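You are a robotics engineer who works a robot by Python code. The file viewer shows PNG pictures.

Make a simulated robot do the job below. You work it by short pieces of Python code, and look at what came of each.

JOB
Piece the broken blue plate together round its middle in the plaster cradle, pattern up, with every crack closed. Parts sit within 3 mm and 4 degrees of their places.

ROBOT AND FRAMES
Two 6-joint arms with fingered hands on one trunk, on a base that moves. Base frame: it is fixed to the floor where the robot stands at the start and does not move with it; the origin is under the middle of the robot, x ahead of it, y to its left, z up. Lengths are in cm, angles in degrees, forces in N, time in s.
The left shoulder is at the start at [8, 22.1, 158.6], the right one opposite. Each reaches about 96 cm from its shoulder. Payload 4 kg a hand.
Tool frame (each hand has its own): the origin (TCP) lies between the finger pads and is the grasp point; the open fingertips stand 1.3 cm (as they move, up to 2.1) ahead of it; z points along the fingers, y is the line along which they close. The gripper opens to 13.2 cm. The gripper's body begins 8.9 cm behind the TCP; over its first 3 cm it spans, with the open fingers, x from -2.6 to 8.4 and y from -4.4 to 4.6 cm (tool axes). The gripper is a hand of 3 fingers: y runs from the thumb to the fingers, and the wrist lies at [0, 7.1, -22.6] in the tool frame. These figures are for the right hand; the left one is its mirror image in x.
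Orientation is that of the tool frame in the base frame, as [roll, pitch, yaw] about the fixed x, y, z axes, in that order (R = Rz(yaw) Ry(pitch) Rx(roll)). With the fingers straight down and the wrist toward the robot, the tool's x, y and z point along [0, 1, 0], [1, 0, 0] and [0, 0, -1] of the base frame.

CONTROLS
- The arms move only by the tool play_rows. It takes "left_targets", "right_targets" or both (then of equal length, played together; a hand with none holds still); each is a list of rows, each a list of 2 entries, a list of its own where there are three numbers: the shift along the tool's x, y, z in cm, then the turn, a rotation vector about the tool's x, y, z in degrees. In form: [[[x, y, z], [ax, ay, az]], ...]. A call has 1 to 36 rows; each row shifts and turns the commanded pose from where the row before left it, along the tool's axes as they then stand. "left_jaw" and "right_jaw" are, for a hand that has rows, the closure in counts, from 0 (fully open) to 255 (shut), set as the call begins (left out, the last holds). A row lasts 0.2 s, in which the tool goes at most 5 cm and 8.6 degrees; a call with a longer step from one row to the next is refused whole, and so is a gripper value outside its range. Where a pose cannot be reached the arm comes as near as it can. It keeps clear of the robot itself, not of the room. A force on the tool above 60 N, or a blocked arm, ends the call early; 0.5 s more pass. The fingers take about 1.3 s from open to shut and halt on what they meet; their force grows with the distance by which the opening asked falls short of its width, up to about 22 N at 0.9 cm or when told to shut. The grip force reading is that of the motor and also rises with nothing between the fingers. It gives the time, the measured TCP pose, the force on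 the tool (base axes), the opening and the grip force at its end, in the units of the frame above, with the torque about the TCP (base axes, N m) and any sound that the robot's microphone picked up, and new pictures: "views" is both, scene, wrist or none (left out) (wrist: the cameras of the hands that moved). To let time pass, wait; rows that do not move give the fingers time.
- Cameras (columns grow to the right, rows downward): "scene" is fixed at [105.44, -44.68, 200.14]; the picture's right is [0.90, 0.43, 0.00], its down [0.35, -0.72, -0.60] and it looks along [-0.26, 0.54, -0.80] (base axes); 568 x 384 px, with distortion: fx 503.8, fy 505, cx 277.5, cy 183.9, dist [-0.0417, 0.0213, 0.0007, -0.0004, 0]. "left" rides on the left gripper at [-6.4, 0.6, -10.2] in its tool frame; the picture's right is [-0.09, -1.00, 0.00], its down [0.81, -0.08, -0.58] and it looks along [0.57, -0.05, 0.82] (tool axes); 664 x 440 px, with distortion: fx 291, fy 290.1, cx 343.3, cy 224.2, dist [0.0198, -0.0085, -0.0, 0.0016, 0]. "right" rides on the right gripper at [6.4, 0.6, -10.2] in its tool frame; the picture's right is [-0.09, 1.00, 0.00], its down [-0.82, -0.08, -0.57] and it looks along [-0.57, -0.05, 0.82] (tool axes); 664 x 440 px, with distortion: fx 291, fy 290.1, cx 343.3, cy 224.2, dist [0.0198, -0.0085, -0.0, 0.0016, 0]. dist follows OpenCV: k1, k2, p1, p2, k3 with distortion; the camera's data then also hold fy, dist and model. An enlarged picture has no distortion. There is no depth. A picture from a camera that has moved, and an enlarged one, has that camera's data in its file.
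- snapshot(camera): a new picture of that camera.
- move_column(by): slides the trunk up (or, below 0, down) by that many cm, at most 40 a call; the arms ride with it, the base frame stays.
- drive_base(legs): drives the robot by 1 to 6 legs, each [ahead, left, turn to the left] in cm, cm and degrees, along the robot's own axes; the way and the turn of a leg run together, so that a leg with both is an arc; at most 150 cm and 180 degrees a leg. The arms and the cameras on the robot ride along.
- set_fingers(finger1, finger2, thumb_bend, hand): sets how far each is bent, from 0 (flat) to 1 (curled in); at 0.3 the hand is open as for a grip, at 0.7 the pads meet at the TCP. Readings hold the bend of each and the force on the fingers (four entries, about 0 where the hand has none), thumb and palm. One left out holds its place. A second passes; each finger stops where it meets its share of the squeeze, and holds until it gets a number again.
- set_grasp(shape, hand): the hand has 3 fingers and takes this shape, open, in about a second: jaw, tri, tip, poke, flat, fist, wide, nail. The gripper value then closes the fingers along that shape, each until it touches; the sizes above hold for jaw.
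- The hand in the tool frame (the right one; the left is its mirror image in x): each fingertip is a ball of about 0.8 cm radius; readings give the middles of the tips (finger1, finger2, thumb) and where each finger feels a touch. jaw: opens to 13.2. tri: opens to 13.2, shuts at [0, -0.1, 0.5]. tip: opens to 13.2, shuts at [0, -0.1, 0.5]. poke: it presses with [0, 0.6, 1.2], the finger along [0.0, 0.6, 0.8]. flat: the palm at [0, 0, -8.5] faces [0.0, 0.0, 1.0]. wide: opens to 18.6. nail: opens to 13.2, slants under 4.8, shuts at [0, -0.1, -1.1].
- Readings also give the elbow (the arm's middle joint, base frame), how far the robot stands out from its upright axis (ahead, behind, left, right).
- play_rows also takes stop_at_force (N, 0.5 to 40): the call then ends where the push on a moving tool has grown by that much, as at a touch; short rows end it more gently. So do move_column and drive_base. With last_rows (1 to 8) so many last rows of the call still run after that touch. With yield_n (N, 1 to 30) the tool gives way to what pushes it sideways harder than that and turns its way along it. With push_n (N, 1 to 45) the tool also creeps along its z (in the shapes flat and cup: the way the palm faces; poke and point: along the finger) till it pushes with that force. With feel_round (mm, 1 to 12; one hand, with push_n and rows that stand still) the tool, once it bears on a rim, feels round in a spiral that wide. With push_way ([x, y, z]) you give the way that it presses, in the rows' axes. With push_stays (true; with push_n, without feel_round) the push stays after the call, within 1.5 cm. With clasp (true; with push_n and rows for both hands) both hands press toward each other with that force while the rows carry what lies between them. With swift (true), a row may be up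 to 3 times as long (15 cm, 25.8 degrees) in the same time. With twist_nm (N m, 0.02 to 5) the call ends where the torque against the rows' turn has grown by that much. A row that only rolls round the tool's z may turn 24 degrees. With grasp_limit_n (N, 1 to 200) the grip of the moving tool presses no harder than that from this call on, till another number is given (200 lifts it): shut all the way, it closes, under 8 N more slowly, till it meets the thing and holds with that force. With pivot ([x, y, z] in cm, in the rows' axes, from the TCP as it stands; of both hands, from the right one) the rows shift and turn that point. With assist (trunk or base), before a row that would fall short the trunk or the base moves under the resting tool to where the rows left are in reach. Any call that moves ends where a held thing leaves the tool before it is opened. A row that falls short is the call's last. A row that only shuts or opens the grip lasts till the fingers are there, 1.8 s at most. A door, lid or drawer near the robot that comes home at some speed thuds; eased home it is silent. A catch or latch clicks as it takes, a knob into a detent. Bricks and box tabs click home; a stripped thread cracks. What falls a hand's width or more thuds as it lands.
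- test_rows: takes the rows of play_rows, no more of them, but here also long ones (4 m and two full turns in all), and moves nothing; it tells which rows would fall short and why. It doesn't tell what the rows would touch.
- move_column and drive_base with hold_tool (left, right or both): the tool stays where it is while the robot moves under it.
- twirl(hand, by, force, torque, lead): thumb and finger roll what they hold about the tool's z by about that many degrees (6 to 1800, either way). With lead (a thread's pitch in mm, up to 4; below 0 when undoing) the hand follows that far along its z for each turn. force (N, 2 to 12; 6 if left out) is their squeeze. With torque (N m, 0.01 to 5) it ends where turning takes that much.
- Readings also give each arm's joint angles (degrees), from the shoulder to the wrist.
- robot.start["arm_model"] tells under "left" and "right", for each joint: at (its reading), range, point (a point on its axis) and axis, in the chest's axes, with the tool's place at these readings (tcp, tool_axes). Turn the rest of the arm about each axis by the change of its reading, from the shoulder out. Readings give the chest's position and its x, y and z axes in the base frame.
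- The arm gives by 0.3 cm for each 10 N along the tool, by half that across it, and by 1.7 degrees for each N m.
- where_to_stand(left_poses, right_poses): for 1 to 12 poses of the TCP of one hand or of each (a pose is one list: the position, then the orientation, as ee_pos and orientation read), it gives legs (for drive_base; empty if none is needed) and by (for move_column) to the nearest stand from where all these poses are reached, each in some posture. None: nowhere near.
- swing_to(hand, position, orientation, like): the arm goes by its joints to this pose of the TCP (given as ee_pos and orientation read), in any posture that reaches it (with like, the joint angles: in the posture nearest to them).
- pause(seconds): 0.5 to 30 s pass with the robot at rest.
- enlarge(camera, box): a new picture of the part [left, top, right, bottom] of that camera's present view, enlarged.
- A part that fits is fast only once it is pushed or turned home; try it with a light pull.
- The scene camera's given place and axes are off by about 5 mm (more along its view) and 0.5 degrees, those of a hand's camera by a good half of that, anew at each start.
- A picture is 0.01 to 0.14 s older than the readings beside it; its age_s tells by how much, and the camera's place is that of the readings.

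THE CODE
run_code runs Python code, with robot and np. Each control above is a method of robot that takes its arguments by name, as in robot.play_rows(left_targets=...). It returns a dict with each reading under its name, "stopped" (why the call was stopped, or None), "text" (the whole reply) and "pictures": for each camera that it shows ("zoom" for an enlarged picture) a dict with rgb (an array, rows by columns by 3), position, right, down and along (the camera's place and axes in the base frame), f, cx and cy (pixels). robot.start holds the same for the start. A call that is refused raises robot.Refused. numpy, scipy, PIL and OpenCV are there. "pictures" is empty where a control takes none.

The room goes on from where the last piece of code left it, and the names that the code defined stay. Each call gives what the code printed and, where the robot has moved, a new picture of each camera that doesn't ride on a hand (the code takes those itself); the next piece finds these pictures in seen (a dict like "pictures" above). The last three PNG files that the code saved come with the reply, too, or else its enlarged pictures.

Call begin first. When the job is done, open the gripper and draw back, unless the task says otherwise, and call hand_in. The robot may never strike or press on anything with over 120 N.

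Request:
begin()

```text
The code runs in /workdir/runs/start0.
t: 0.0
left_ee_pos: [44.09, 59.39, 98.79]
left_orientation: [179.9, 0.1, 90.0]
left_contact_force: [0.2, 0.8, -0.1]
left_moment: [0.01, 0.01, 0.0]
left_grip_width: 13.19
left_grip_force: 0.1
left_shape: jaw
left_bend: [0.3, 0.3, 0.3]
left_finger forces: [0.0, 0.0, 0.0, 0.1, 0.1, 0.0]
left_fingertips: [[-1.16, 7.44, 0.5], [1.19, 7.39, 0.49], [-0.04, -7.5, 0.41]]
left_joint angles: [40.8, 32.3, 0.0, 51.2, -27.1, -113.2, -45.0]
left_elbow: [25.46, 37.09, 128.93]
right_ee_pos: [58.68, -5.11, 98.67]
right_orientation: [-179.9, 0.0, 90.0]
right_contact_force: [0.0, -0.4, 0.6]
right_moment: [0.0, 0.0, 0.03]
right_grip_width: 13.16
right_grip_force: 0.1
right_shape: jaw
right_bend: [0.3, 0.3, 0.3]
right_finger forces: [0.0, 0.1, 0.0, 0.0, 0.0, 0.1]
right_fingertips: [[1.21, 7.33, 0.49], [-1.2, 7.45, 0.52], [-0.06, -7.38, 0.46]]
right_joint angles: [-16.3, 40.6, 0.0, 36.4, 11.5, -115.2, 17.6]
right_elbow: [34.07, -14.48, 132.54]
trunk travel left (down, up): [-83.8, 0.2]
robot x, y, heading: [-0.05, -0.11, 0.2]
stands out: [71.9, 29.0, 64.9, 30.7]
chest position: [0.38, 0.26, 159.02]
chest axes: [[1.0, 0.0, -0.0031], [0.0, 1.0, -0.0015], [0.0031, 0.0015, 1.0]]
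at 0 s; pictures: scene
```

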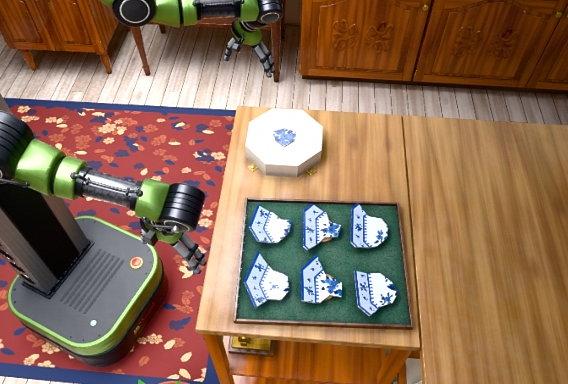

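```python
from PIL import Image
import cv2, json
def save(p,name):
    Image.fromarray(np.asarray(p['rgb']).astype(np.uint8)).save(name)
print(robot.start.keys())
print({k:v for k,v in robot.start['pictures']['scene'].items() if k!='rgb'})
r=robot.enlarge(camera='scene',box=[225,95,345,185]); save(r['pictures']['zoom'],'a.png'); z1=r['pictures']['zoom']
print({k:v for k,v in z1.items() if k!='rgb'}, z1['rgb'].shape)
r=robot.enlarge(camera='scene',box=[225,190,425,335]); save(r['pictures']['zoom'],'b.png'); z2=r['pictures']['zoom']
print(robot.start['arm_model'])
```

```text
dict_keys(['stopped', 'text', 't', 'left_ee_pos', 'left_orientation', 'left_contact_force', 'left_moment', 'left_grip_width', 'left_grip_force', 'left_shape', 'left_bend', 'left_finger forces', 'left_fingertips', 'left_joint angles', 'left_elbow', 'right_ee_pos', 'right_orientation', 'right_contact_force', 'right_moment', 'right_grip_width', 'right_grip_force', 'right_shape', 'right_bend', 'right_finger forces', 'right_fingertips', 'right_joint angles', 'right_elbow', 'trunk travel left (down, up)', 'robot x, y, heading', 'stands out', 'chest position', 'chest axes', 'pictures', 'arm_model'])
{'position': array([105.44, -44.68, 200.14]), 'right': array([0.9025, 0.4306, 0.    ]), 'down': array([ 0.3456, -0.7243, -0.5967]), 'along': array([-0.2569,  0.5385, -0.8025]), 'f': 503.8, 'cx': 277.5, 'cy': 183.9, 'fy': 505.0, 'dist': array([-0.0417,  0.0213,  0.0007, -0.0004,  0.    ]), 'model': 'radial', 'age_s': 0.105}
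{'position': array([105.44, -44.68, 200.14]), 'right': array([0.9025, 0.4306, 0.    ]), 'down': array([ 0.3456, -0.7243, -0.5967]), 'along': array([-0.2569,  0.5385, -0.8025]), 'f': 2144.0, 'cx': 251.7, 'cy': 378.1, 'age_s': 0.105} (383, 568, 3)
{'left': {'at': [40.85, 32.25, 0.0, 51.2, -27.15, -113.21, -44.97], 'range': [[-107.0, 107.0], [-66.0, 124.0], [0.0, 0.0], [2.0, 147.0], [-164.0, 164.0], [-115.0, 115.0], [-172.0, 172.0]], 'point': [[7.48, 21.83, 10.03], [7.51, 21.85, -0.33], [12.08, 25.79, -9.82], [25.17, 37.08, -29.94], [33.08, 43.91, -34.93], [50.57, 59.03, -37.5], [46.1, 59.04, -42.89]], 'axis': [[-0.0031, -0.0015, 1.0], [0.654, -0.7565, 0.0009], [0.0, 0.0, 0.0], [0.654, -0.7565, 0.0009], [-0.7519, -0.6499, 0.1108], [0.544, -0.7065, -0.4527], [0.6387, -0.0012, 0.7694]], 'slides': [False, False, False, False, False, False, False], 'tcp': [43.62, 59.07, -60.1], 'tool_axes': [[-0.0003, 1.0, 0.0018], [1.0, 0.0002, 0.0053], [0.0053, 0.0018, -1.0]]}, 'right': {'at': [-16.35, 40.56, 0.0, 36.37, 11.53, -115.21, 17.63], 'range': [[-107.0, 107.0], [-66.0, 124.0], [0.0, 0.0], [2.0, 147.0], [-164.0, 164.0], [-115.0, 115.0], [-172.0, 172.0]], 'point': [[7.48, -22.33, 9.97], [7.51, -22.32, -0.4], [14.56, -20.25, -8.92], [33.76, -14.6, -26.32], [43.18, -11.83, -32.46], [64.94, -5.45, -37.64], [60.47, -5.44, -43.03]], 'axis': [[0.0031, 0.0015, -1.0], [0.2815, -0.9596, -0.0006], [0.0, 0.0, 0.0], [0.2815, -0.9596, -0.0006], [0.9354, 0.2745, -0.2228], [0.233, -0.9526, -0.1954], [-0.639, 0.0015, -0.7692]], 'slides': [False, False, False, False, False, False, False], 'tcp': [57.98, -5.41, -60.24], 'tool_axes': [[0.0, 1.0, 0.002], [1.0, 0.0, 0.005], [0.005, 0.002, -1.0]]}}
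at 0 s; pictures: a.png, b.png
```

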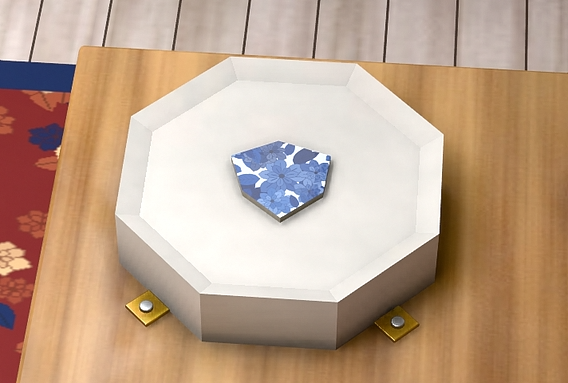

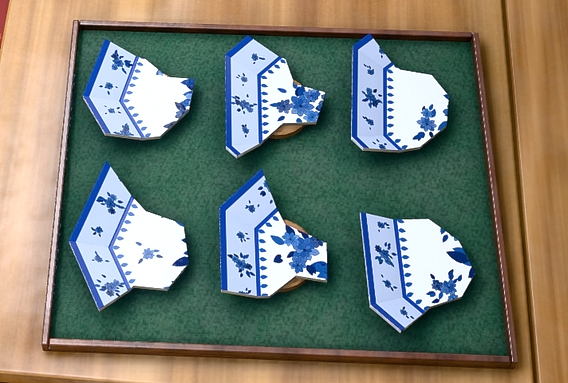

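```python
boxes=[[243,198,303,252],[292,198,352,252],[340,198,400,252],[238,250,302,316],[292,250,352,310],[345,262,405,320]]
ims=[]
for b in boxes:
    r=robot.enlarge(camera='scene',box=b); z=r['pictures']['zoom']; print(z['rgb'].shape)
    ims.append(cv2.resize(z['rgb'],(480,430)))
Image.fromarray(np.vstack([np.hstack(ims[:3]),np.hstack(ims[3:])])).save('a.png')
r=robot.enlarge(camera='scene',box=[255,118,315,158]); save(r['pictures']['zoom'],'b.png')
r=robot.snapshot(camera='right'); save(r['pictures']['right'],'c.png')
print({k:v for k,v in r['pictures']['right'].items() if k!='rgb'})
```

```text
(383, 568, 3)
(383, 568, 3)
(383, 568, 3)
(383, 568, 3)
(383, 568, 3)
(383, 568, 3)
{'position': array([ 59.12,   1.42, 108.84]), 'right': array([ 0.9958, -0.092 , -0.0013]), 'down': array([-0.0745, -0.8146,  0.5753]), 'along': array([-0.054 , -0.5728, -0.8179]), 'f': 291.0, 'cx': 343.3, 'cy': 224.2, 'fy': 290.1, 'dist': array([ 0.0198, -0.0085, -0.    ,  0.0016,  0.    ]), 'model': 'radial', 'age_s': 0.102}
at 0 s; pictures: a.png, b.png, c.png
```

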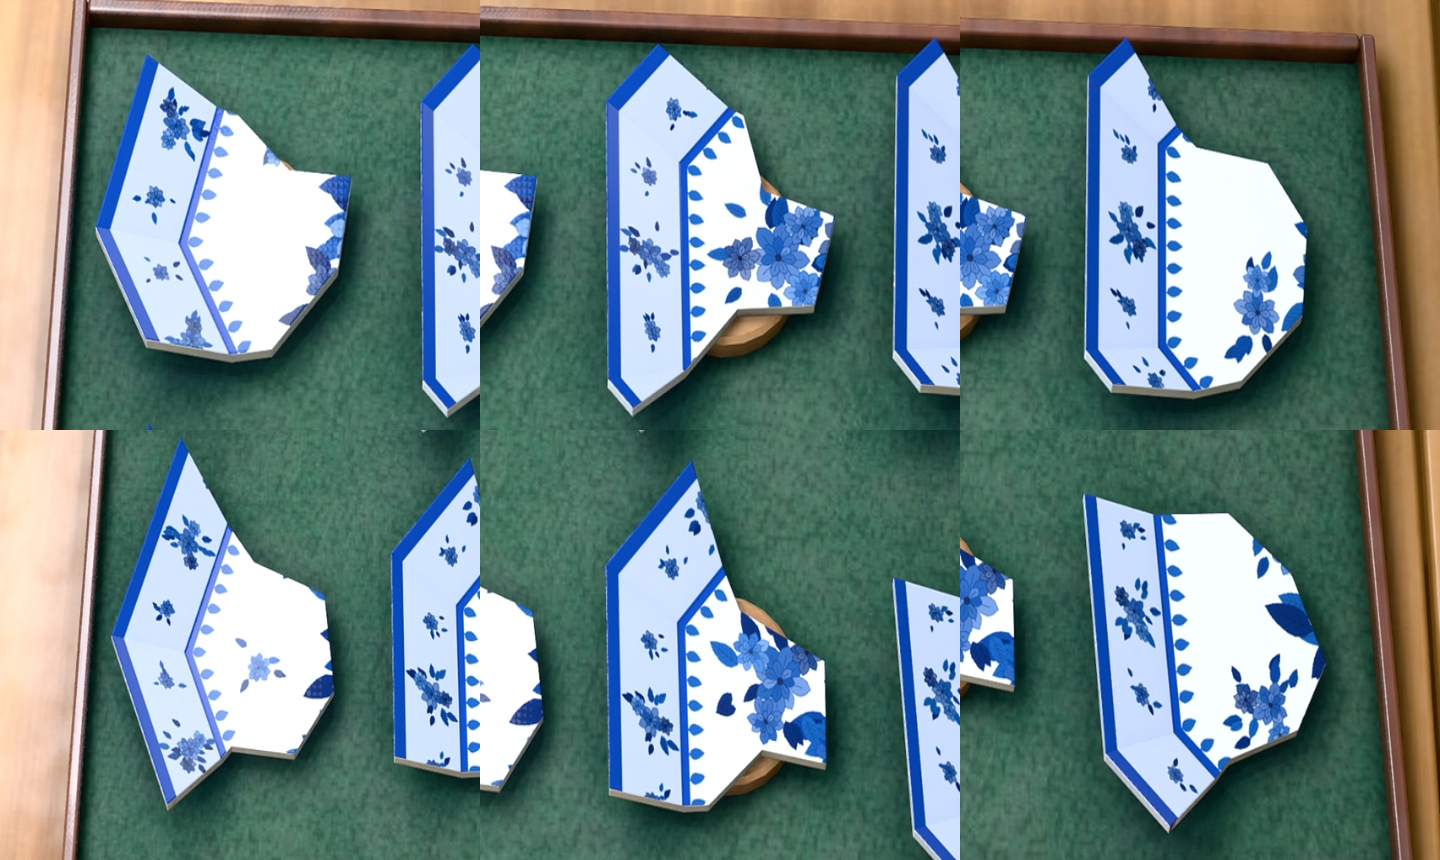

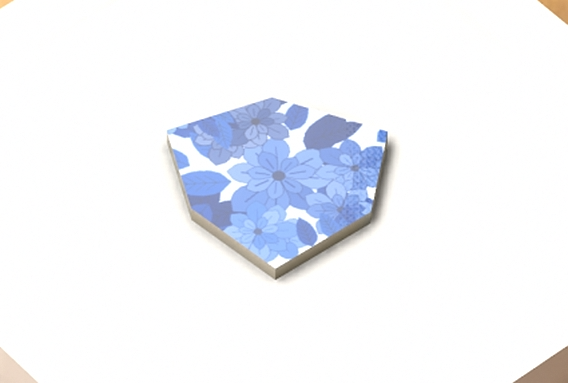

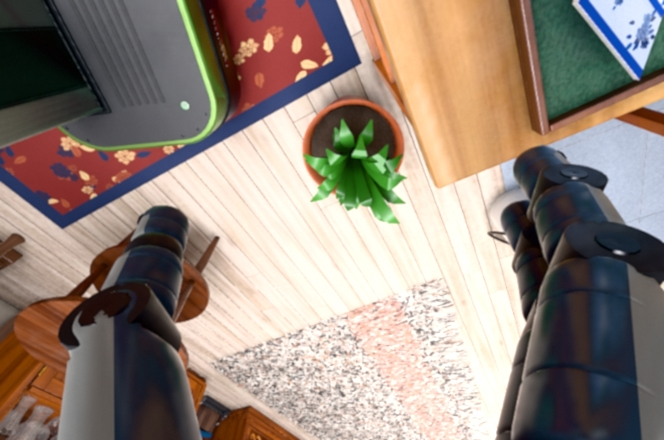

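```python
import time
from scipy.spatial.transform import Rotation as Rot
np.set_printoptions(precision=2,suppress=True,linewidth=160)
def ray(p,uv):
    uv=np.atleast_2d(np.array(uv,float))
    f=p['f'];fy=p.get('fy',f)
    K=np.array([[f,0,p['cx']],[0,fy,p['cy']],[0,0,1]])
    d=p.get('dist',None)
    if d is None: d=np.zeros(5)
    n=cv2.undistortPoints(uv.reshape(-1,1,2),K,np.array(d,float)).reshape(-1,2)
    D=n[:,:1]*np.array(p['right'])+n[:,1:]*np.array(p['down'])+np.array(p['along'])
    return D/np.linalg.norm(D,axis=1,keepdims=True)
def onz(p,uv,z):
    D=ray(p,uv);o=np.array(p['position'])
    return o+D*((z-o[2])/D[:,2])[:,None]
def proj(p,P):
    P=np.atleast_2d(np.array(P,float))-np.array(p['position'])
    c=np.stack([P@p['right'],P@p['down'],P@p['along']],1)
    f=p['f'];fy=p.get('fy',f)
    K=np.array([[f,0,p['cx']],[0,fy,p['cy']],[0,0,1]])
    d=p.get('dist',None)
    if d is None: d=np.zeros(5)
    return cv2.projectPoints(c,np.zeros(3),np.zeros(3),K,np.array(d,float))[0].reshape(-1,2)
def tri(obs):
    A=np.zeros((3,3));b=np.zeros(3);L=[]
    for p,uv in obs:
        d=ray(p,uv)[0];M=np.eye(3)-np.outer(d,d);A+=M;b+=M@p['position'];L.append((M,np.array(p['position'])))
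    x=np.linalg.solve(A,b)
    return x,[round(float(np.linalg.norm(M@(x-o))),2) for M,o in L]
S0=robot.start['pictures']['scene']; R0=r['pictures']['right']
print(tri([(S0,(196,331)),(R0,(438,187))]))
print(tri([(S0,(234,323)),(R0,(541,133))]))
zt=tri([(S0,(196,331)),(R0,(438,187))])[0][2]
print('table',onz(S0,[(196,331),(237,107),(403,116),(420,348)],zt))
print('tray',onz(S0,[(234,323),(247,199),(397,204),(412,327)],zt+1.5))
print('cradle',onz(z1,[(230,57),(358,64),(444,134),(440,234),(338,302),(201,294),(115,215),(131,116)],zt+7))
print('shards',onz(S0,[(270,225),(320,225),(370,225),(268,285),(320,282),(375,292)],zt+5))
```

```text
(array([ 68.17, -13.71,  81.16]), [0.54, 0.54])
(array([76.13, -8.35, 82.59]), [0.34, 0.34])
table [[ 68.61 -13.4   81.16]
 [ 41.52  58.05  81.16]
 [ 92.6   77.93  81.16]
 [118.95   5.92  81.16]]
tray [[ 76.34  -8.1   82.66]
 [ 62.3   25.61  82.66]
 [101.39  42.34  82.66]
 [115.58   9.42  82.66]]
cradle [[55.54 56.23 88.16]
 [64.29 59.61 88.16]
 [72.62 55.87 88.16]
 [75.94 47.12 88.16]
 [72.07 38.67 88.16]
 [63.5  35.34 88.16]
 [55.04 39.06 88.16]
 [51.72 47.85 88.16]]
shards [[ 73.    18.69  86.16]
 [ 85.    24.41  86.16]
 [ 97.04  30.14  86.16]
 [ 80.14   2.94  86.16]
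 [ 91.37   9.17  86.16]
 [104.53  12.47  86.16]]
at 0 s; pictures: none, as the robot has not moved
```

```python
from scipy.optimize import least_squares
AM=robot.start['arm_model']
ST={'r':robot.start}
def upd(r):
    if 'left_ee_pos' in r: ST['r']=r
    return r
def Rm(o): return Rot.from_euler('xyz',o,degrees=True).as_matrix()
def eul(R): return Rot.from_matrix(R).as_euler('xyz',degrees=True)
def pose(h,r=None):
    r=r or ST['r']; return np.array(r[h+'_ee_pos'],float),Rm(r[h+'_orientation'])
def rv(v): return Rot.from_rotvec(np.radians(np.array(v,float))).as_matrix()
def Rz(a): return rv([0,0,a])
def fk(h,q,allp=False):
    m=AM[h];R=np.eye(3);t=np.zeros(3);pts=[]
    for i in range(7):
        a=np.array(m['axis'][i]);p=np.array(m['point'][i])
        pts.append(R@p+t)
        if i==2: continue
        Ri=rv(a/np.linalg.norm(a)*(q[i]-m['at'][i]))
        t=t+R@(p-Ri@p);R=R@Ri
    T=np.array(m['tool_axes']).T
    if allp: return R@np.array(m['tcp'])+t,R@T,np.array(pts)
    return R@np.array(m['tcp'])+t,R@T
def chest(r=None):
    r=r or ST['r']; return np.array(r['chest position']),np.array(r['chest axes']).T
c,C=chest()
for h in('left','right'):
    p,R=fk(h,robot.start[h+'_joint angles']);print(c+C@p,eul(C@R))
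def mkrows(p0,R0,p1,R1,step=3.0,astep=6.0,n=None):
    dr=Rot.from_matrix(R0.T@R1).as_rotvec()
    if n is None: n=max(1,int(np.ceil(np.linalg.norm(p1-p0)/step)),int(np.ceil(np.degrees(np.linalg.norm(dr))/astep)))
    rows=[];R=R0
    for i in range(n):
        rows.append([list(map(float,R.T@(p1-p0)/n)),list(map(float,np.degrees(dr)/n))])
        R=R@Rot.from_rotvec(dr/n).as_matrix()
    return rows
def brief(h,r=None):
    r=r or ST['r']
    print(h,'t',r['t'],'pos',r[h+'_ee_pos'],'ori',r[h+'_orientation'],'F',r[h+'_contact_force'],'M',r[h+'_moment'],'w',r[h+'_grip_width'],'gf',r[h+'_grip_force'],'ff',r[h+'_finger forces'],'q',r[h+'_joint angles'],'stopped',r['stopped'])
def goto(h,p1,R1=None,step=3.0,astep=6.0,test=True,quiet=False,**kw):
    p0,R0=pose(h)
    if R1 is None:R1=R0
    rows=mkrows(p0,R0,np.array(p1,float),R1,step,astep)
    for i in range(0,len(rows),36):
        r=upd(robot.play_rows(**{h+'_targets':rows[i:i+36]},**kw))
        if r['stopped']: break
    if not quiet:
        brief(h)
        p,R=pose(h);print('   err',p-p1,np.degrees(Rot.from_matrix(R@R1.T).as_rotvec()))
    return r
def test(h,p1,R1=None):
    p0,R0=pose(h)
    if R1 is None:R1=R0
    rows=mkrows(p0,R0,np.array(p1,float),R1,4,8)
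    if len(rows)>36: rows=mkrows(p0,R0,np.array(p1,float),R1,n=36)
    return robot.test_rows(**{h+'_targets':rows})
th=20.8;U=np.array([np.cos(np.radians(th)),np.sin(np.radians(th)),0]);V=np.array([-U[1],U[0],0]);Z=np.array([0,0,1.])
def W(u,v,z): return u*U+v*V+z*Z
def T_(p): p=np.array(p); return np.stack([p@U,p@V,p@Z],-1)
print('plant',T_(onz(R0,[(355,150),(305,150),(403,150),(355,100),(390,220)],20)))
print('floor stuff',T_(onz(S0,[(300,78),(420,86),(568,95),(146,75),(277,82),(35,65)],0)))
print(T_(onz(S0,[(196,331),(237,107),(403,116),(420,348)],zt)))
print(test('right',[58.68,-5.11,115])['text'])
```

```text
[43.9  59.23 98.74] [179.8    0.    89.94]
[58.25 -5.27 98.66] [179.81  -0.04  89.98]
plant [[ 44.15 -51.54  20.  ]
 [ 29.95 -44.59  20.  ]
 [ 57.73 -58.21  20.  ]
 [ 50.34 -38.06  20.  ]
 [ 44.51 -81.6   20.  ]]
floor stuff [[ 77.34 147.34  -0.  ]
 [147.34 146.51   0.  ]
 [232.79 146.71   0.  ]
 [-13.77 142.72   0.  ]
 [ 64.14 142.78  -0.  ]
 [-83.74 146.62   0.  ]]
[[ 59.38 -36.89  81.16]
 [ 59.42  39.52  81.16]
 [114.24  39.97  81.16]
 [113.3  -36.7   81.16]]
right hand would fall short: row 1, 2, 3, 4, 5 (row 1: joint 5 at its end (1 is at the shoulder); short by 3.2 cm and 0.0 degrees; no clear posture reaches the last pose from here; with assist the robot looks for a place from which the rows are in reach)
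right fingertips at the last pose, as now bent (base frame): [[65.8, -4.0, 114.6], [65.8, -6.4, 114.6], [50.9, -5.2, 114.7]]
at 0 s; pictures: scene
```

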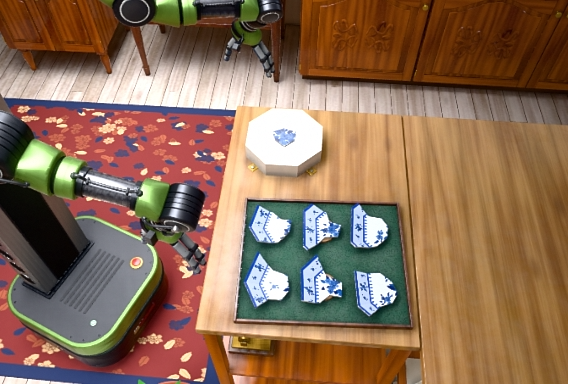

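```python
IDX=[0,1,3,4,5,6]
def ik(h,p,R,q0=None,ch=None):
    c,C=ch or chest()
    pl=C.T@(np.array(p)-c);Rl=C.T@R
    rg=np.array(AM[h]['range'])[IDX]
    if q0 is None:q0=ST['r'][h+'_joint angles']
    x0=np.clip(np.array(q0,float)[IDX],rg[:,0]+.5,rg[:,1]-.5)
    def f(x):
        q=np.zeros(7);q[IDX]=x;a,B=fk(h,q)
        return np.r_[a-pl,20*Rot.from_matrix(B@Rl.T).as_rotvec()]
    s=least_squares(f,x0,bounds=(rg[:,0],rg[:,1]),max_nfev=40)
    q=np.zeros(7);q[IDX]=s.x
    return q,float(np.linalg.norm(s.fun)),float(np.min(np.minimum(s.x-rg[:,0],rg[:,1]-s.x)))
CAM={'right':(np.array([6.4,.6,-10.2]),None),'left':(np.array([-6.4,.6,-10.2]),None)}
p,R=pose('right',robot.start)
Ccam=R.T@np.stack([R0['right'],R0['down'],R0['along']],1);print(Ccam,R.T@(R0['position']-p))
L0=robot.snapshot(camera='left')['pictures']['left'];save(L0,'a.png')
p,R=pose('left',robot.start)
CcamL=R.T@np.stack([L0['right'],L0['down'],L0['along']],1);print(CcamL,R.T@(L0['position']-p))
CC={'right':Ccam,'left':CcamL}
def campose(h,cpos,target,yaw):
    # camera at cpos looking at target; picture's right is near heading yaw (right hand)
    a=np.array(target,float)-cpos;a/=np.linalg.norm(a)
    rr=np.array([np.cos(np.radians(yaw)),np.sin(np.radians(yaw)),0]);rr=rr-a*(rr@a);rr/=np.linalg.norm(rr)
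    Cw=np.stack([rr,np.cross(a,rr),a],1)
    u_,s_,vt=np.linalg.svd(Cw@CC[h].T);R=u_@vt
    return cpos-R@CAM[h][0],R
for h,tg in(('right',W(82,-16,86)),('left',W(76.5,22,88))):
  for dx in (0,20):
    c,C=chest();ch=(c+W(dx,0,0),Rz(20.6)@C)
    for yaw in range(-180,180,30):
        p,R=campose(h,tg+[0,0,30],tg,yaw+th)
        q,e,m=ik(h,p,R,ch=ch)
        if e<.1: print(h,dx,yaw,T_(p),q,round(m))
```

```text
[[-0.09 -0.81 -0.57]
 [ 1.   -0.08 -0.05]
 [-0.   -0.58  0.82]] [  6.53   0.42 -10.17]
[[-0.09  0.81  0.57]
 [-1.   -0.07 -0.06]
 [-0.   -0.58  0.82]] [ -6.48   0.61 -10.19]
right 0 -120 [ 82.53 -16.29 103.96] [ -5.93  41.91   0.    36.69  29.68 -35.99  90.02] 35
right 0 -90 [ 82.61 -15.99 103.96] [  0.54  49.9    0.    21.33  52.13 -54.85  45.77] 19
right 20 -150 [ 82.32 -16.52 103.96] [-17.31   9.04   0.    88.27 -17.79 -51.54 154.09] 18
right 20 -120 [ 82.53 -16.29 103.96] [ -8.74   4.01   0.    94.48  18.73 -53.1  105.27] 53
right 20 -90 [ 82.61 -15.99 103.96] [  0.89   6.3    0.    91.71  42.5  -73.51  67.31] 41
right 20 -60 [ 82.52 -15.68 103.96] [  6.75  14.93   0.    80.42  48.95 -97.65  40.71] 17
left 0 -120 [ 77.05  21.71 105.96] [ 11.26  48.23   0.    28.25  47.74 -87.9   23.82] 26
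left 0 -90 [ 77.12  22.03 105.96] [  7.32  31.54   0.    58.34  45.86 -71.73  56.85] 43
left 0 -60 [ 77.03  22.33 105.96] [  0.41  26.9    0.    65.91  27.28 -51.27  92.43] 64
left 0 -30 [ 76.79  22.55 105.96] [ -6.56  31.18   0.    58.94  -9.46 -42.26 142.74] 29
left 20 -120 [ 77.05  21.71 105.96] [  16.33    8.19    0.     92.71   49.74 -107.95   38.87] 7
left 20 -90 [ 77.12  22.03 105.96] [ 11.12  -1.11   0.   103.66  44.87 -83.33  63.34] 32
left 20 -60 [ 77.03  22.33 105.96] [  0.53  -5.02   0.   107.77  24.41 -60.27  97.54] 39
left 20 -30 [ 76.79  22.55 105.96] [-10.2   -1.41   0.   103.97 -11.06 -55.15 144.54] 27
left 20 30 [ 76.17  22.53 105.96] [ -15.61   19.04    0.     77.91  -47.25  -85.37 -153.41] 19
left 20 60 [ 75.95  22.29 105.96] [ -11.97   30.42    0.     60.2   -47.8  -100.77 -131.09] 14
left 20 90 [ 75.88  21.97 105.96] [  -6.34   40.37    0.     42.99  -39.61 -112.6  -107.57] 2
at 0 s; pictures: a.png
```

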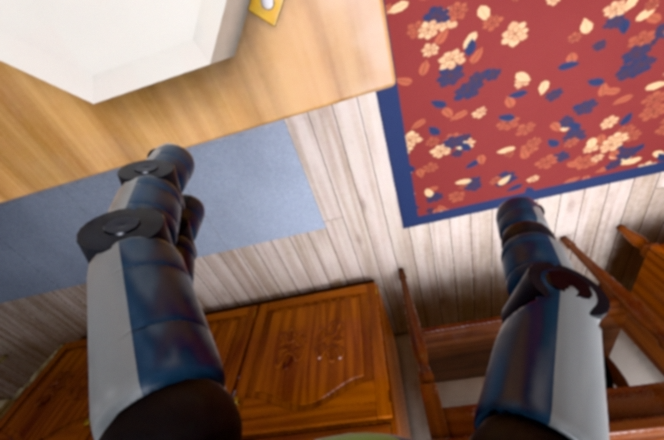

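```python
def fkw(h,q):
    c,C=chest();p,R=fk(h,q);return c+C@p,C@R
def path_rows(poses):
    rows=[]
    for (p0,Ra),(p1,Rb) in zip(poses[:-1],poses[1:]):
        rows.append([list(map(float,Ra.T@(p1-p0))),list(map(float,np.degrees(Rot.from_matrix(Ra.T@Rb).as_rotvec())))])
    return rows
def jpath(h,q1,q0=None,step=3.5,astep=6.5):
    q0=np.array(ST['r'][h+'_joint angles'] if q0 is None else q0,float);q1=np.array(q1,float)
    for n in range(2,200):
        ps=[fkw(h,q0+(q1-q0)*i/n) for i in range(n+1)]
        rows=path_rows(ps)
        if max(np.linalg.norm(r[0]) for r in rows)<step and max(np.linalg.norm(r[1]) for r in rows)<astep: break
    return ps,rows
def play(h,rows,**kw):
    for i in range(0,len(rows),36):
        r=upd(robot.play_rows(**{h+'_targets':rows[i:i+36]},**kw))
        if r['stopped']: break
    return r
for h,q in(('right',[0.9,6.3,0,95,42.5,-73.5,67.3]),('left',[11,-1,0,105,45,-83,63])):
    ps,rows=jpath(h,q);print(len(rows),T_([p for p,_ in ps]).T)
    if min(p[2] for p,_ in ps)>97:
        play(h,rows);brief(h)
```

```text
15 [[ 52.58  53.41  54.15  54.79  55.33  55.77  56.09  56.29  56.38  56.35  56.2   55.94  55.57  55.1   54.52  53.84]
 [-25.62 -26.4  -27.21 -28.04 -28.89 -29.74 -30.6  -31.45 -32.29 -33.11 -33.9  -34.65 -35.37 -36.03 -36.64 -37.19]
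 [ 98.66  98.13  97.78  97.6   97.58  97.72  98.02  98.46  99.04  99.77 100.62 101.59 102.69 103.9  105.23 106.66]]
right t 3.8 pos [63.83, -15.51, 106.63] ori [175.9, -37.8, 6.9] F [-0.6, -0.2, 0.0] M [0.01, 0.01, 0.0] w 13.16 gf 0.0 ff [0.0, 0.0, 0.0, 0.0, 0.0, 0.0] q [0.8, 6.3, 0.0, 94.8, 42.5, -73.6, 67.4] stopped None
19 [[ 62.3   63.9   65.38  66.71  67.87  68.86  69.65  70.25  70.64  70.83  70.82  70.6   70.18  69.57  68.76  67.75  66.57  65.19  63.63  61.9 ]
 [ 39.7   37.9   36.02  34.07  32.07  30.03  27.95  25.85  23.73  21.61  19.47  17.34  15.2   13.06  10.92   8.79   6.66   4.53   2.42   0.33]
 [ 98.68  98.15  97.81  97.63  97.6   97.72  97.95  98.3   98.74  99.25  99.83 100.47 101.14 101.86 102.62 103.43 104.27 105.18 106.15 107.2 ]]
left t 8.7 pos [57.84, 22.23, 107.4] ori [175.5, 36.6, 173.3] F [-0.2, -0.3, 0.3] M [-0.01, 0.0, 0.05] w 13.19 gf 0.0 ff [0.0, 0.0, 0.1, 0.0, 0.0, 0.0] q [11.0, -0.9, 0.0, 104.8, 44.9, -83.1, 63.0] stopped None
at 9 s; pictures: scene
```

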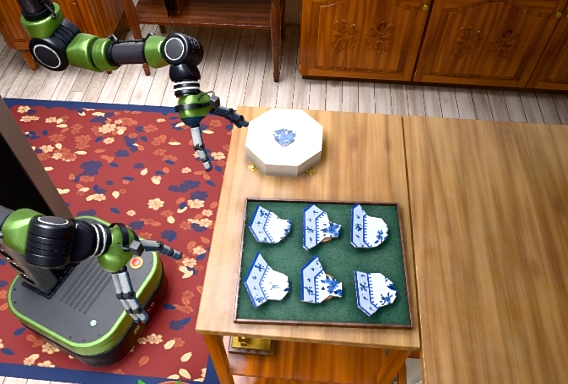

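```python
r=upd(robot.drive_base(legs=[[0,0,20.6],[18,0,0]]));print(r['text'])
a=robot.snapshot(camera='left')['pictures']['left'];b=robot.snapshot(camera='right')['pictures']['right']
save(a,'a.png');save(b,'b.png')
```

```text
t: 12.0
left_ee_pos: [63.22, 47.64, 107.23]
left_orientation: [175.5, 36.5, -166.3]
left_contact_force: [0.2, 0.6, -0.5]
left_moment: [0.01, 0.04, -0.02]
left_grip_width: 13.19
left_grip_force: 0.0
left_shape: jaw
left_bend: [0.3, 0.3, 0.3]
left_finger forces: [0.0, 0.0, 0.0, 0.0, 0.0, 0.1]
left_fingertips: [[-1.16, 7.44, 0.5], [1.19, 7.39, 0.49], [-0.04, -7.5, 0.41]]
left_joint angles: [10.9, -0.9, 0.0, 104.7, 44.9, -83.0, 63.0]
left_elbow: [18.87, 31.47, 120.89]
right_ee_pos: [82.15, 14.41, 106.72]
right_orientation: [176.0, -38.0, 27.5]
right_contact_force: [0.0, -0.4, -0.5]
right_moment: [0.03, 0.01, -0.02]
right_grip_width: 13.16
right_grip_force: 0.1
right_shape: jaw
right_bend: [0.3, 0.3, 0.3]
right_finger forces: [0.0, 0.0, 0.0, 0.0, 0.0, 0.0]
right_fingertips: [[1.21, 7.33, 0.49], [-1.2, 7.45, 0.52], [-0.06, -7.38, 0.46]]
right_joint angles: [0.8, 6.4, 0.0, 94.7, 42.6, -73.4, 67.3]
right_elbow: [39.6, -8.71, 121.7]
trunk travel left (down, up): [-83.8, 0.2]
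robot x, y, heading: [16.74, 6.26, 20.5]
stands out: [67.0, 29.0, 35.5, 29.3]
chest position: [17.26, 6.55, 158.94]
chest axes: [[0.936, 0.352, -0.0038], [-0.352, 0.936, -0.0002], [0.0035, 0.0015, 1.0]]
at 12 s; pictures: scene, a.png, b.png
```

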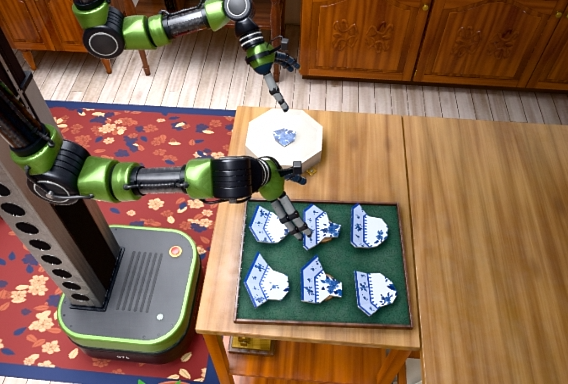

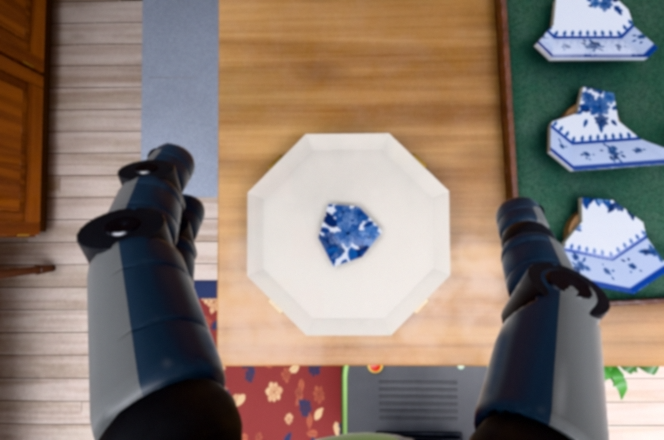

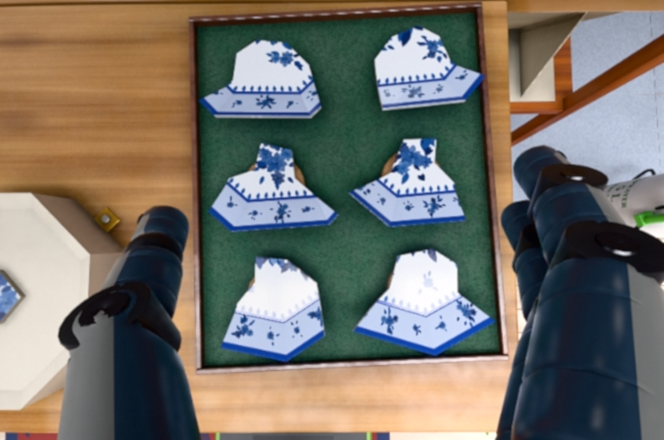

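```python
def zoom(cam,box): return robot.enlarge(camera=cam,box=[int(x) for x in box])['pictures']['zoom']
def zoomat(cam,P,half,base=None):
    base=base or robot.snapshot(camera=cam)['pictures'][cam]
    uv=proj(base,P)[0];d=(np.array(P)-base['position'])@base['along'];hh=half*base['f']/d;H,Wd=base['rgb'].shape[:2]
    hw=hh*Wd/H
    return zoom(cam,[max(0,uv[0]-hw),max(0,uv[1]-hh),min(Wd,uv[0]+hw),min(H,uv[1]+hh)])
names=['A','B','C','D','E','F'] # A,B,C left column near->far ; D,E,F right column near->far
cen={'A':(274,308),'B':(274,186),'C':(262,80),'D':(426,302),'E':(408,183),'F':(428,70)}
V1={}
for k,(x,y) in cen.items(): V1[k]=zoom('right',[x-93,y-62,x+93,y+62])
print({k:v for k,v in V1['A'].items() if k!='rgb'},V1['A']['rgb'].shape)
V1['cr']=zoom('left',[349-165,234-110,349+165,234+110]);V1['M']=zoom('left',[349-60,234-40,349+60,234+40])
V1['L']=a;V1['R']=b
def mosaic(L,nc,name):
    L=[l['rgb'] if isinstance(l,dict) else l for l in L]
    while len(L)%nc:L.append(np.zeros_like(L[0]))
    Image.fromarray(np.vstack([np.hstack(L[i:i+nc]) for i in range(0,len(L),nc)]).astype(np.uint8)).save(name)
mosaic([V1[k] for k in 'CFBEAD'],2,'a.png');mosaic([V1['cr'],V1['M']],2,'b.png')
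```

```text
{'position': array([ 81.06,  13.96, 118.51]), 'right': array([ 0.36, -0.93, -0.  ]), 'down': array([-0.93, -0.36, -0.05]), 'along': array([ 0.05,  0.02, -1.  ]), 'f': 1035.2, 'cx': 577.6, 'cy': -77.6, 'age_s': 0.119} (441, 664, 3)
at 12 s; pictures: a.png, b.png
```

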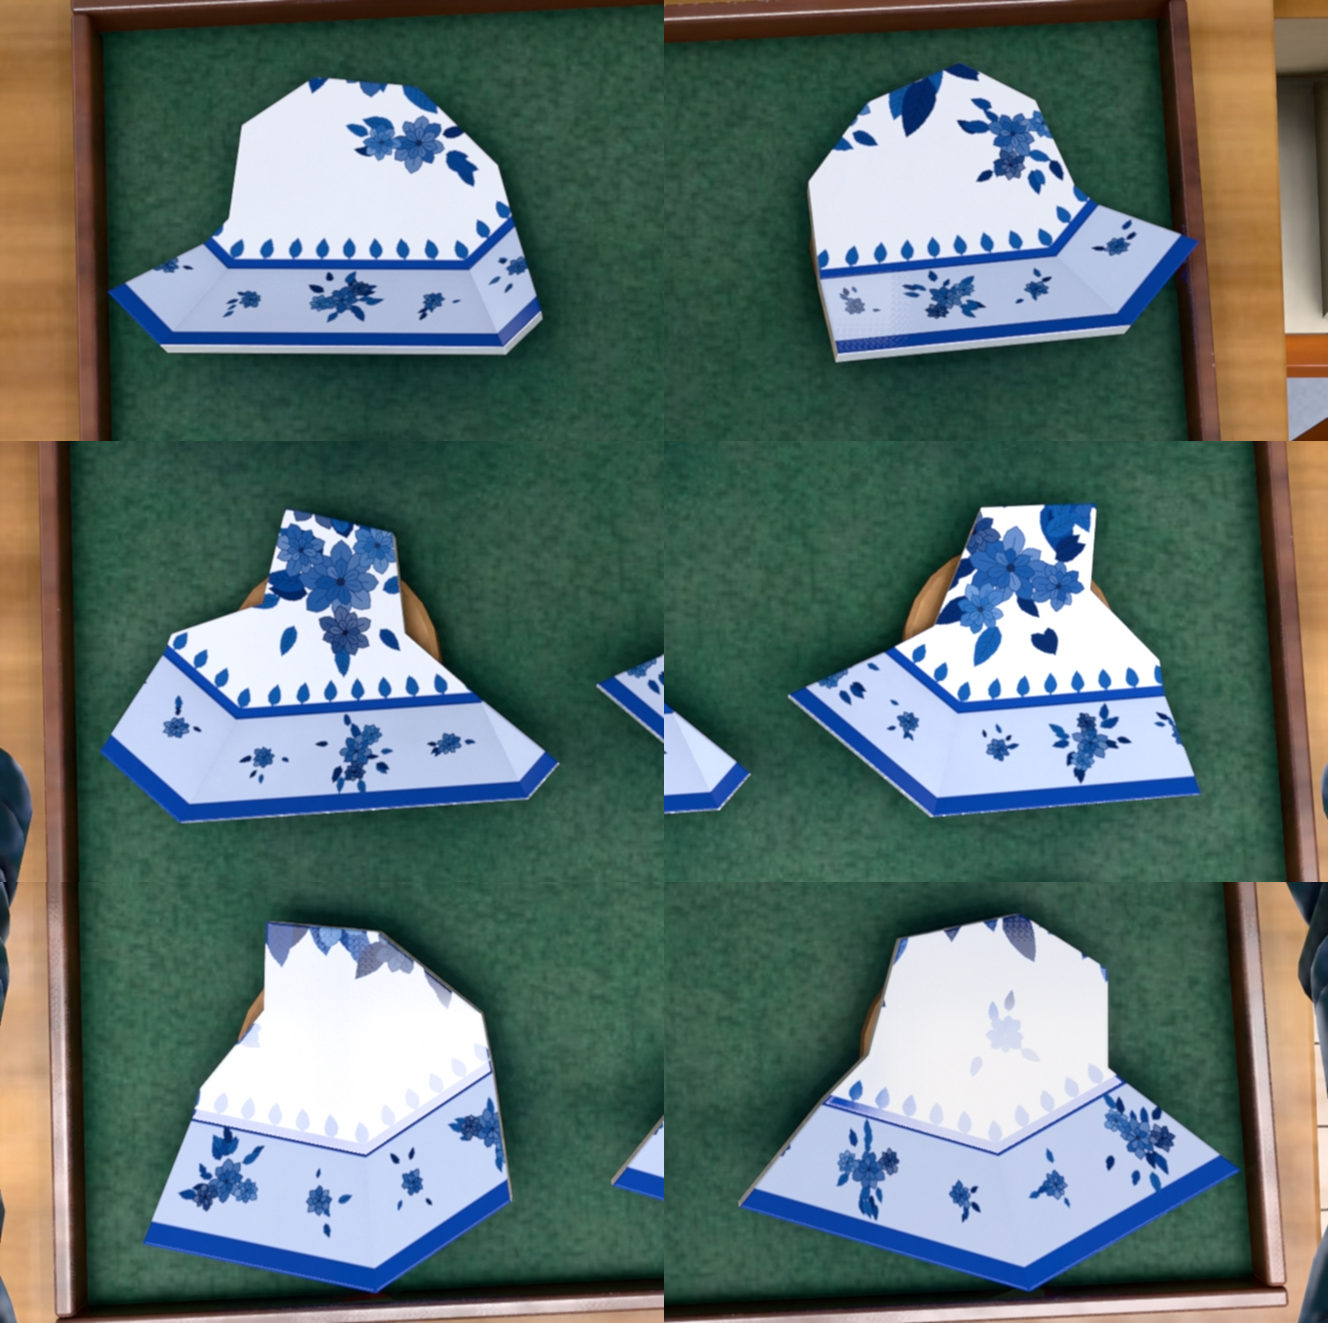

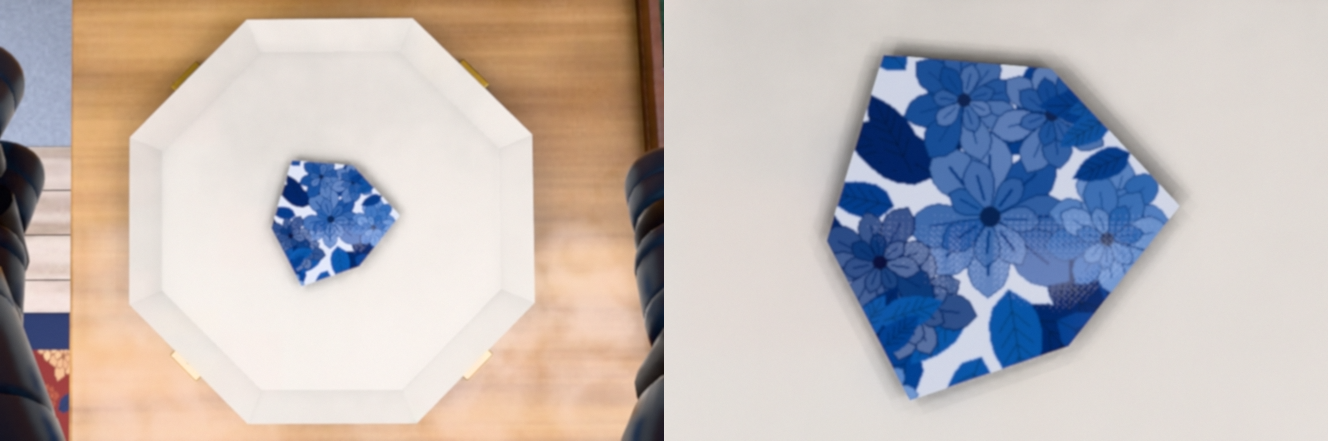

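```python
SC={k:onz(b,[cen[k]],86)[0] for k in names}
print({k:T_(v) for k,v in SC.items()})
VIEWS=[]
def grab(h,targets,half=7.5):
    r=robot.snapshot(camera=h);full=r['pictures'][h]
    d={'h':h,'full':full,'pose':pose(h),'z':{}}
    for k,P in targets.items():
        uv=proj(full,P)[0]
        if 40<uv[0]<624 and 30<uv[1]<410:
            d['z'][k]=zoomat(h,P,half if k!='cr' else 13,full)
    VIEWS.append(d);return d
def gocam(h,cp,tg,yaw,minz=96):
    p,R=campose(h,cp,tg,yaw+th);q,e,m=ik(h,p,R)
    if e>.05 or m<3: print('no ik',e,m,q);return False
    ps,rows=jpath(h,q)
    if min(x[0][2] for x in ps)<minz: print('low');return False
    r=play(h,rows);brief(h);return True
grab('right',SC)
for cp,tg,yaw in [(W(100,-16,114),W(92,-16,86),-90),(W(88,-34,114),W(88,-20,86),-90),(W(86,-2,114),W(88,-12,86),-90),(W(62,-16,110),W(84,-16,86),-90)]:
    if gocam('right',cp,tg,yaw): grab('right',SC)
mosaic([v['full'] for v in VIEWS[1:]],2,'a.png')
```

```text
{'A': array([73.17, -8.07, 86.  ]), 'B': array([86.76, -7.86, 86.  ]), 'C': array([99.  , -6.33, 86.  ]), 'D': array([ 73.88, -24.78,  86.  ]), 'E': array([ 87.11, -22.94,  86.  ]), 'F': array([100.16, -25.3 ,  86.  ])}
no ik 0.9470709757630763 10.134336654726456 [  0.28  55.62   0.    12.13  46.42 -61.13  56.27]
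right t 14.3 pos [92.97, 4.94, 103.59] ori [-151.4, -33.4, 8.7] F [-0.3, 0.2, -0.7] M [-0.07, 0.01, 0.0] w 13.16 gf 0.1 ff [0.1, 0.0, 0.1, 0.0, 0.1, 0.1] q [22.5, 29.6, 0.0, 48.5, 72.9, -84.9, 43.7] stopped None
right t 16.8 pos [84.02, 25.84, 102.82] ori [151.6, -34.4, 40.8] F [-0.4, 0.2, 1.1] M [-0.02, -0.02, 0.03] w 13.16 gf 0.1 ff [0.1, 0.0, 0.0, 0.0, 0.0, 0.0] q [-18.9, 19.4, 0.0, 72.3, 14.6, -58.3, 81.1] stopped None
right t 19.4 pos [72.08, 10.2, 101.93] ori [156.9, -76.4, 44.5] F [0.2, -0.6, -1.2] M [0.03, -0.03, 0.02] w 13.16 gf 0.1 ff [0.1, 0.0, 0.0, 0.0, 0.0, 0.0] q [2.0, -18.1, 0.0, 89.1, 91.7, -41.9, -10.1] stopped None
at 19 s; pictures: scene, a.png
```

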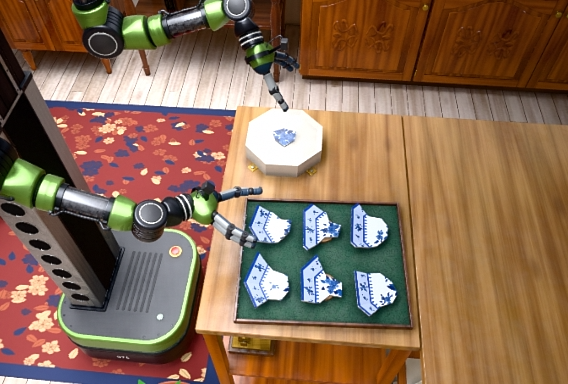

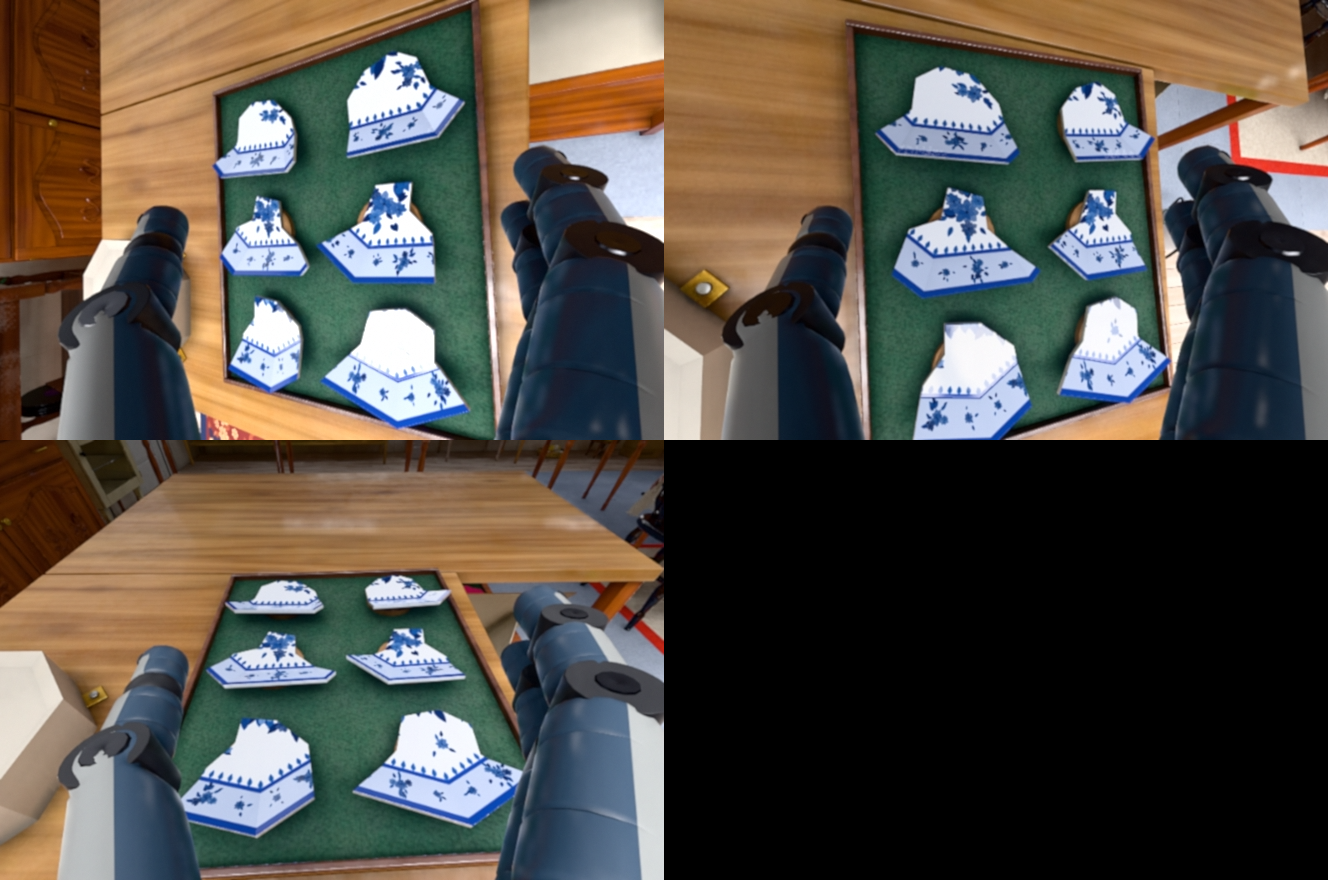

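```python
for cp,tg,yaw in [(W(80,-22,114),W(86,-16,86),-125),(W(78,-12,113),W(84,-16,86),-55)]:
    if gocam('right',cp,tg,yaw): grab('right',SC)
if gocam('right',W(56,-18,103),W(84,-16,86),-90,minz=96): d=grab('right',SC)
CR={'cr':W(76.5,22,88),'M':W(76.5,22,88)}
def grabL(extra={}):
    d=grab('left',{'cr':CR['cr'],**extra})
    d['z']['M']=zoomat('left',CR['M'],4.2,d['full'])
    return d
grabL()
for cp,tg,yaw in [(W(60,22,112),W(76.5,22,88),-90),(W(76,36,114),W(76.5,22,88),-70),(W(76,10,114),W(76.5,22,88),-100),(W(84,24,114),W(76.5,22,88),-50)]:
    if gocam('left',cp,tg,yaw): grabL({k:SC[k] for k in 'ABC'})
mosaic([v['full'] for v in VIEWS[4:]],3,'a.png')
print(len(VIEWS),[list(v['z']) for v in VIEWS])
```

```text
right t 21.7 pos [84.84, 11.01, 102.81] ori [-163.2, -37.9, -19.8] F [0.0, -0.6, -0.2] M [-0.01, -0.03, -0.02] w 13.16 gf 0.1 ff [0.1, 0.0, 0.1, 0.0, 0.0, 0.0] q [-0.3, 2.1, 0.0, 88.8, 43.2, -37.4, 87.8] stopped None
right t 24.8 pos [80.81, 16.53, 101.67] ori [157.6, -37.5, 72.8] F [-0.6, -0.2, 0.5] M [-0.02, 0.01, -0.03] w 13.16 gf 0.0 ff [0.0, 0.1, 0.0, 0.0, 0.1, 0.0] q [1.2, 10.6, 0.0, 81.9, 40.3, -85.8, 30.1] stopped None
right t 27.9 pos [68.59, 7.84, 97.65] ori [41.1, -85.0, 162.7] F [0.1, -0.8, 0.5] M [0.04, -0.02, 0.0] w 13.16 gf 0.1 ff [0.0, 0.0, 0.0, 0.0, 0.0, 0.0] q [9.4, -12.8, 0.0, 62.7, 116.8, -62.9, -51.8] stopped None
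left t 30.6 pos [55.4, 44.7, 102.73] ori [166.1, 69.1, -173.9] F [-0.6, -0.1, 0.4] M [0.0, 0.0, -0.02] w 13.19 gf 0.0 ff [0.0, 0.0, 0.0, 0.0, 0.0, 0.0] q [18.8, -22.0, 0.0, 98.8, 75.9, -58.5, 5.1] stopped None
left t 33.7 pos [61.24, 56.07, 103.28] ori [-153.6, 24.2, -128.3] F [-0.2, -0.7, -0.4] M [0.0, 0.01, -0.02] w 13.19 gf 0.0 ff [0.0, 0.0, 0.1, 0.0, 0.0, 0.1] q [27.7, 5.0, 0.0, 86.4, 67.9, -77.9, 70.3] stopped None
left t 36.1 pos [66.89, 41.27, 103.17] ori [149.4, 25.4, 170.0] F [-0.3, -0.2, -0.4] M [0.0, 0.01, 0.01] w 13.19 gf 0.2 ff [0.1, 0.1, 0.1, 0.0, 0.0, 0.0] q [-9.2, 3.4, 0.0, 96.7, 18.3, -79.9, 66.3] stopped None
left t 38.9 pos [67.56, 51.17, 102.24] ori [170.8, 18.7, -128.8] F [-0.6, 0.5, -0.2] M [0.02, 0.03, 0.03] w 13.19 gf 0.0 ff [0.0, 0.0, 0.0, 0.0, 0.0, 0.0] q [1.3, 13.8, 0.0, 84.4, 19.7, -68.3, 111.5] stopped None
12 [['A', 'B', 'C', 'D', 'E', 'F'], ['A', 'B', 'C', 'D', 'E', 'F'], ['A', 'B', 'C', 'D', 'E', 'F'], ['A', 'B', 'C', 'D', 'E', 'F'], ['A', 'B', 'C', 'D', 'E', 'F'], ['A', 'B', 'C', 'D', 'E', 'F'], ['A', 'B', 'C', 'D', 'E', 'F'], ['cr', 'M'], ['cr', 'B', 'C', 'M'], ['cr', 'A', 'B', 'C', 'M'], ['cr', 'M'], ['cr', 'M']]
at 39 s; pictures: scene, a.png
```

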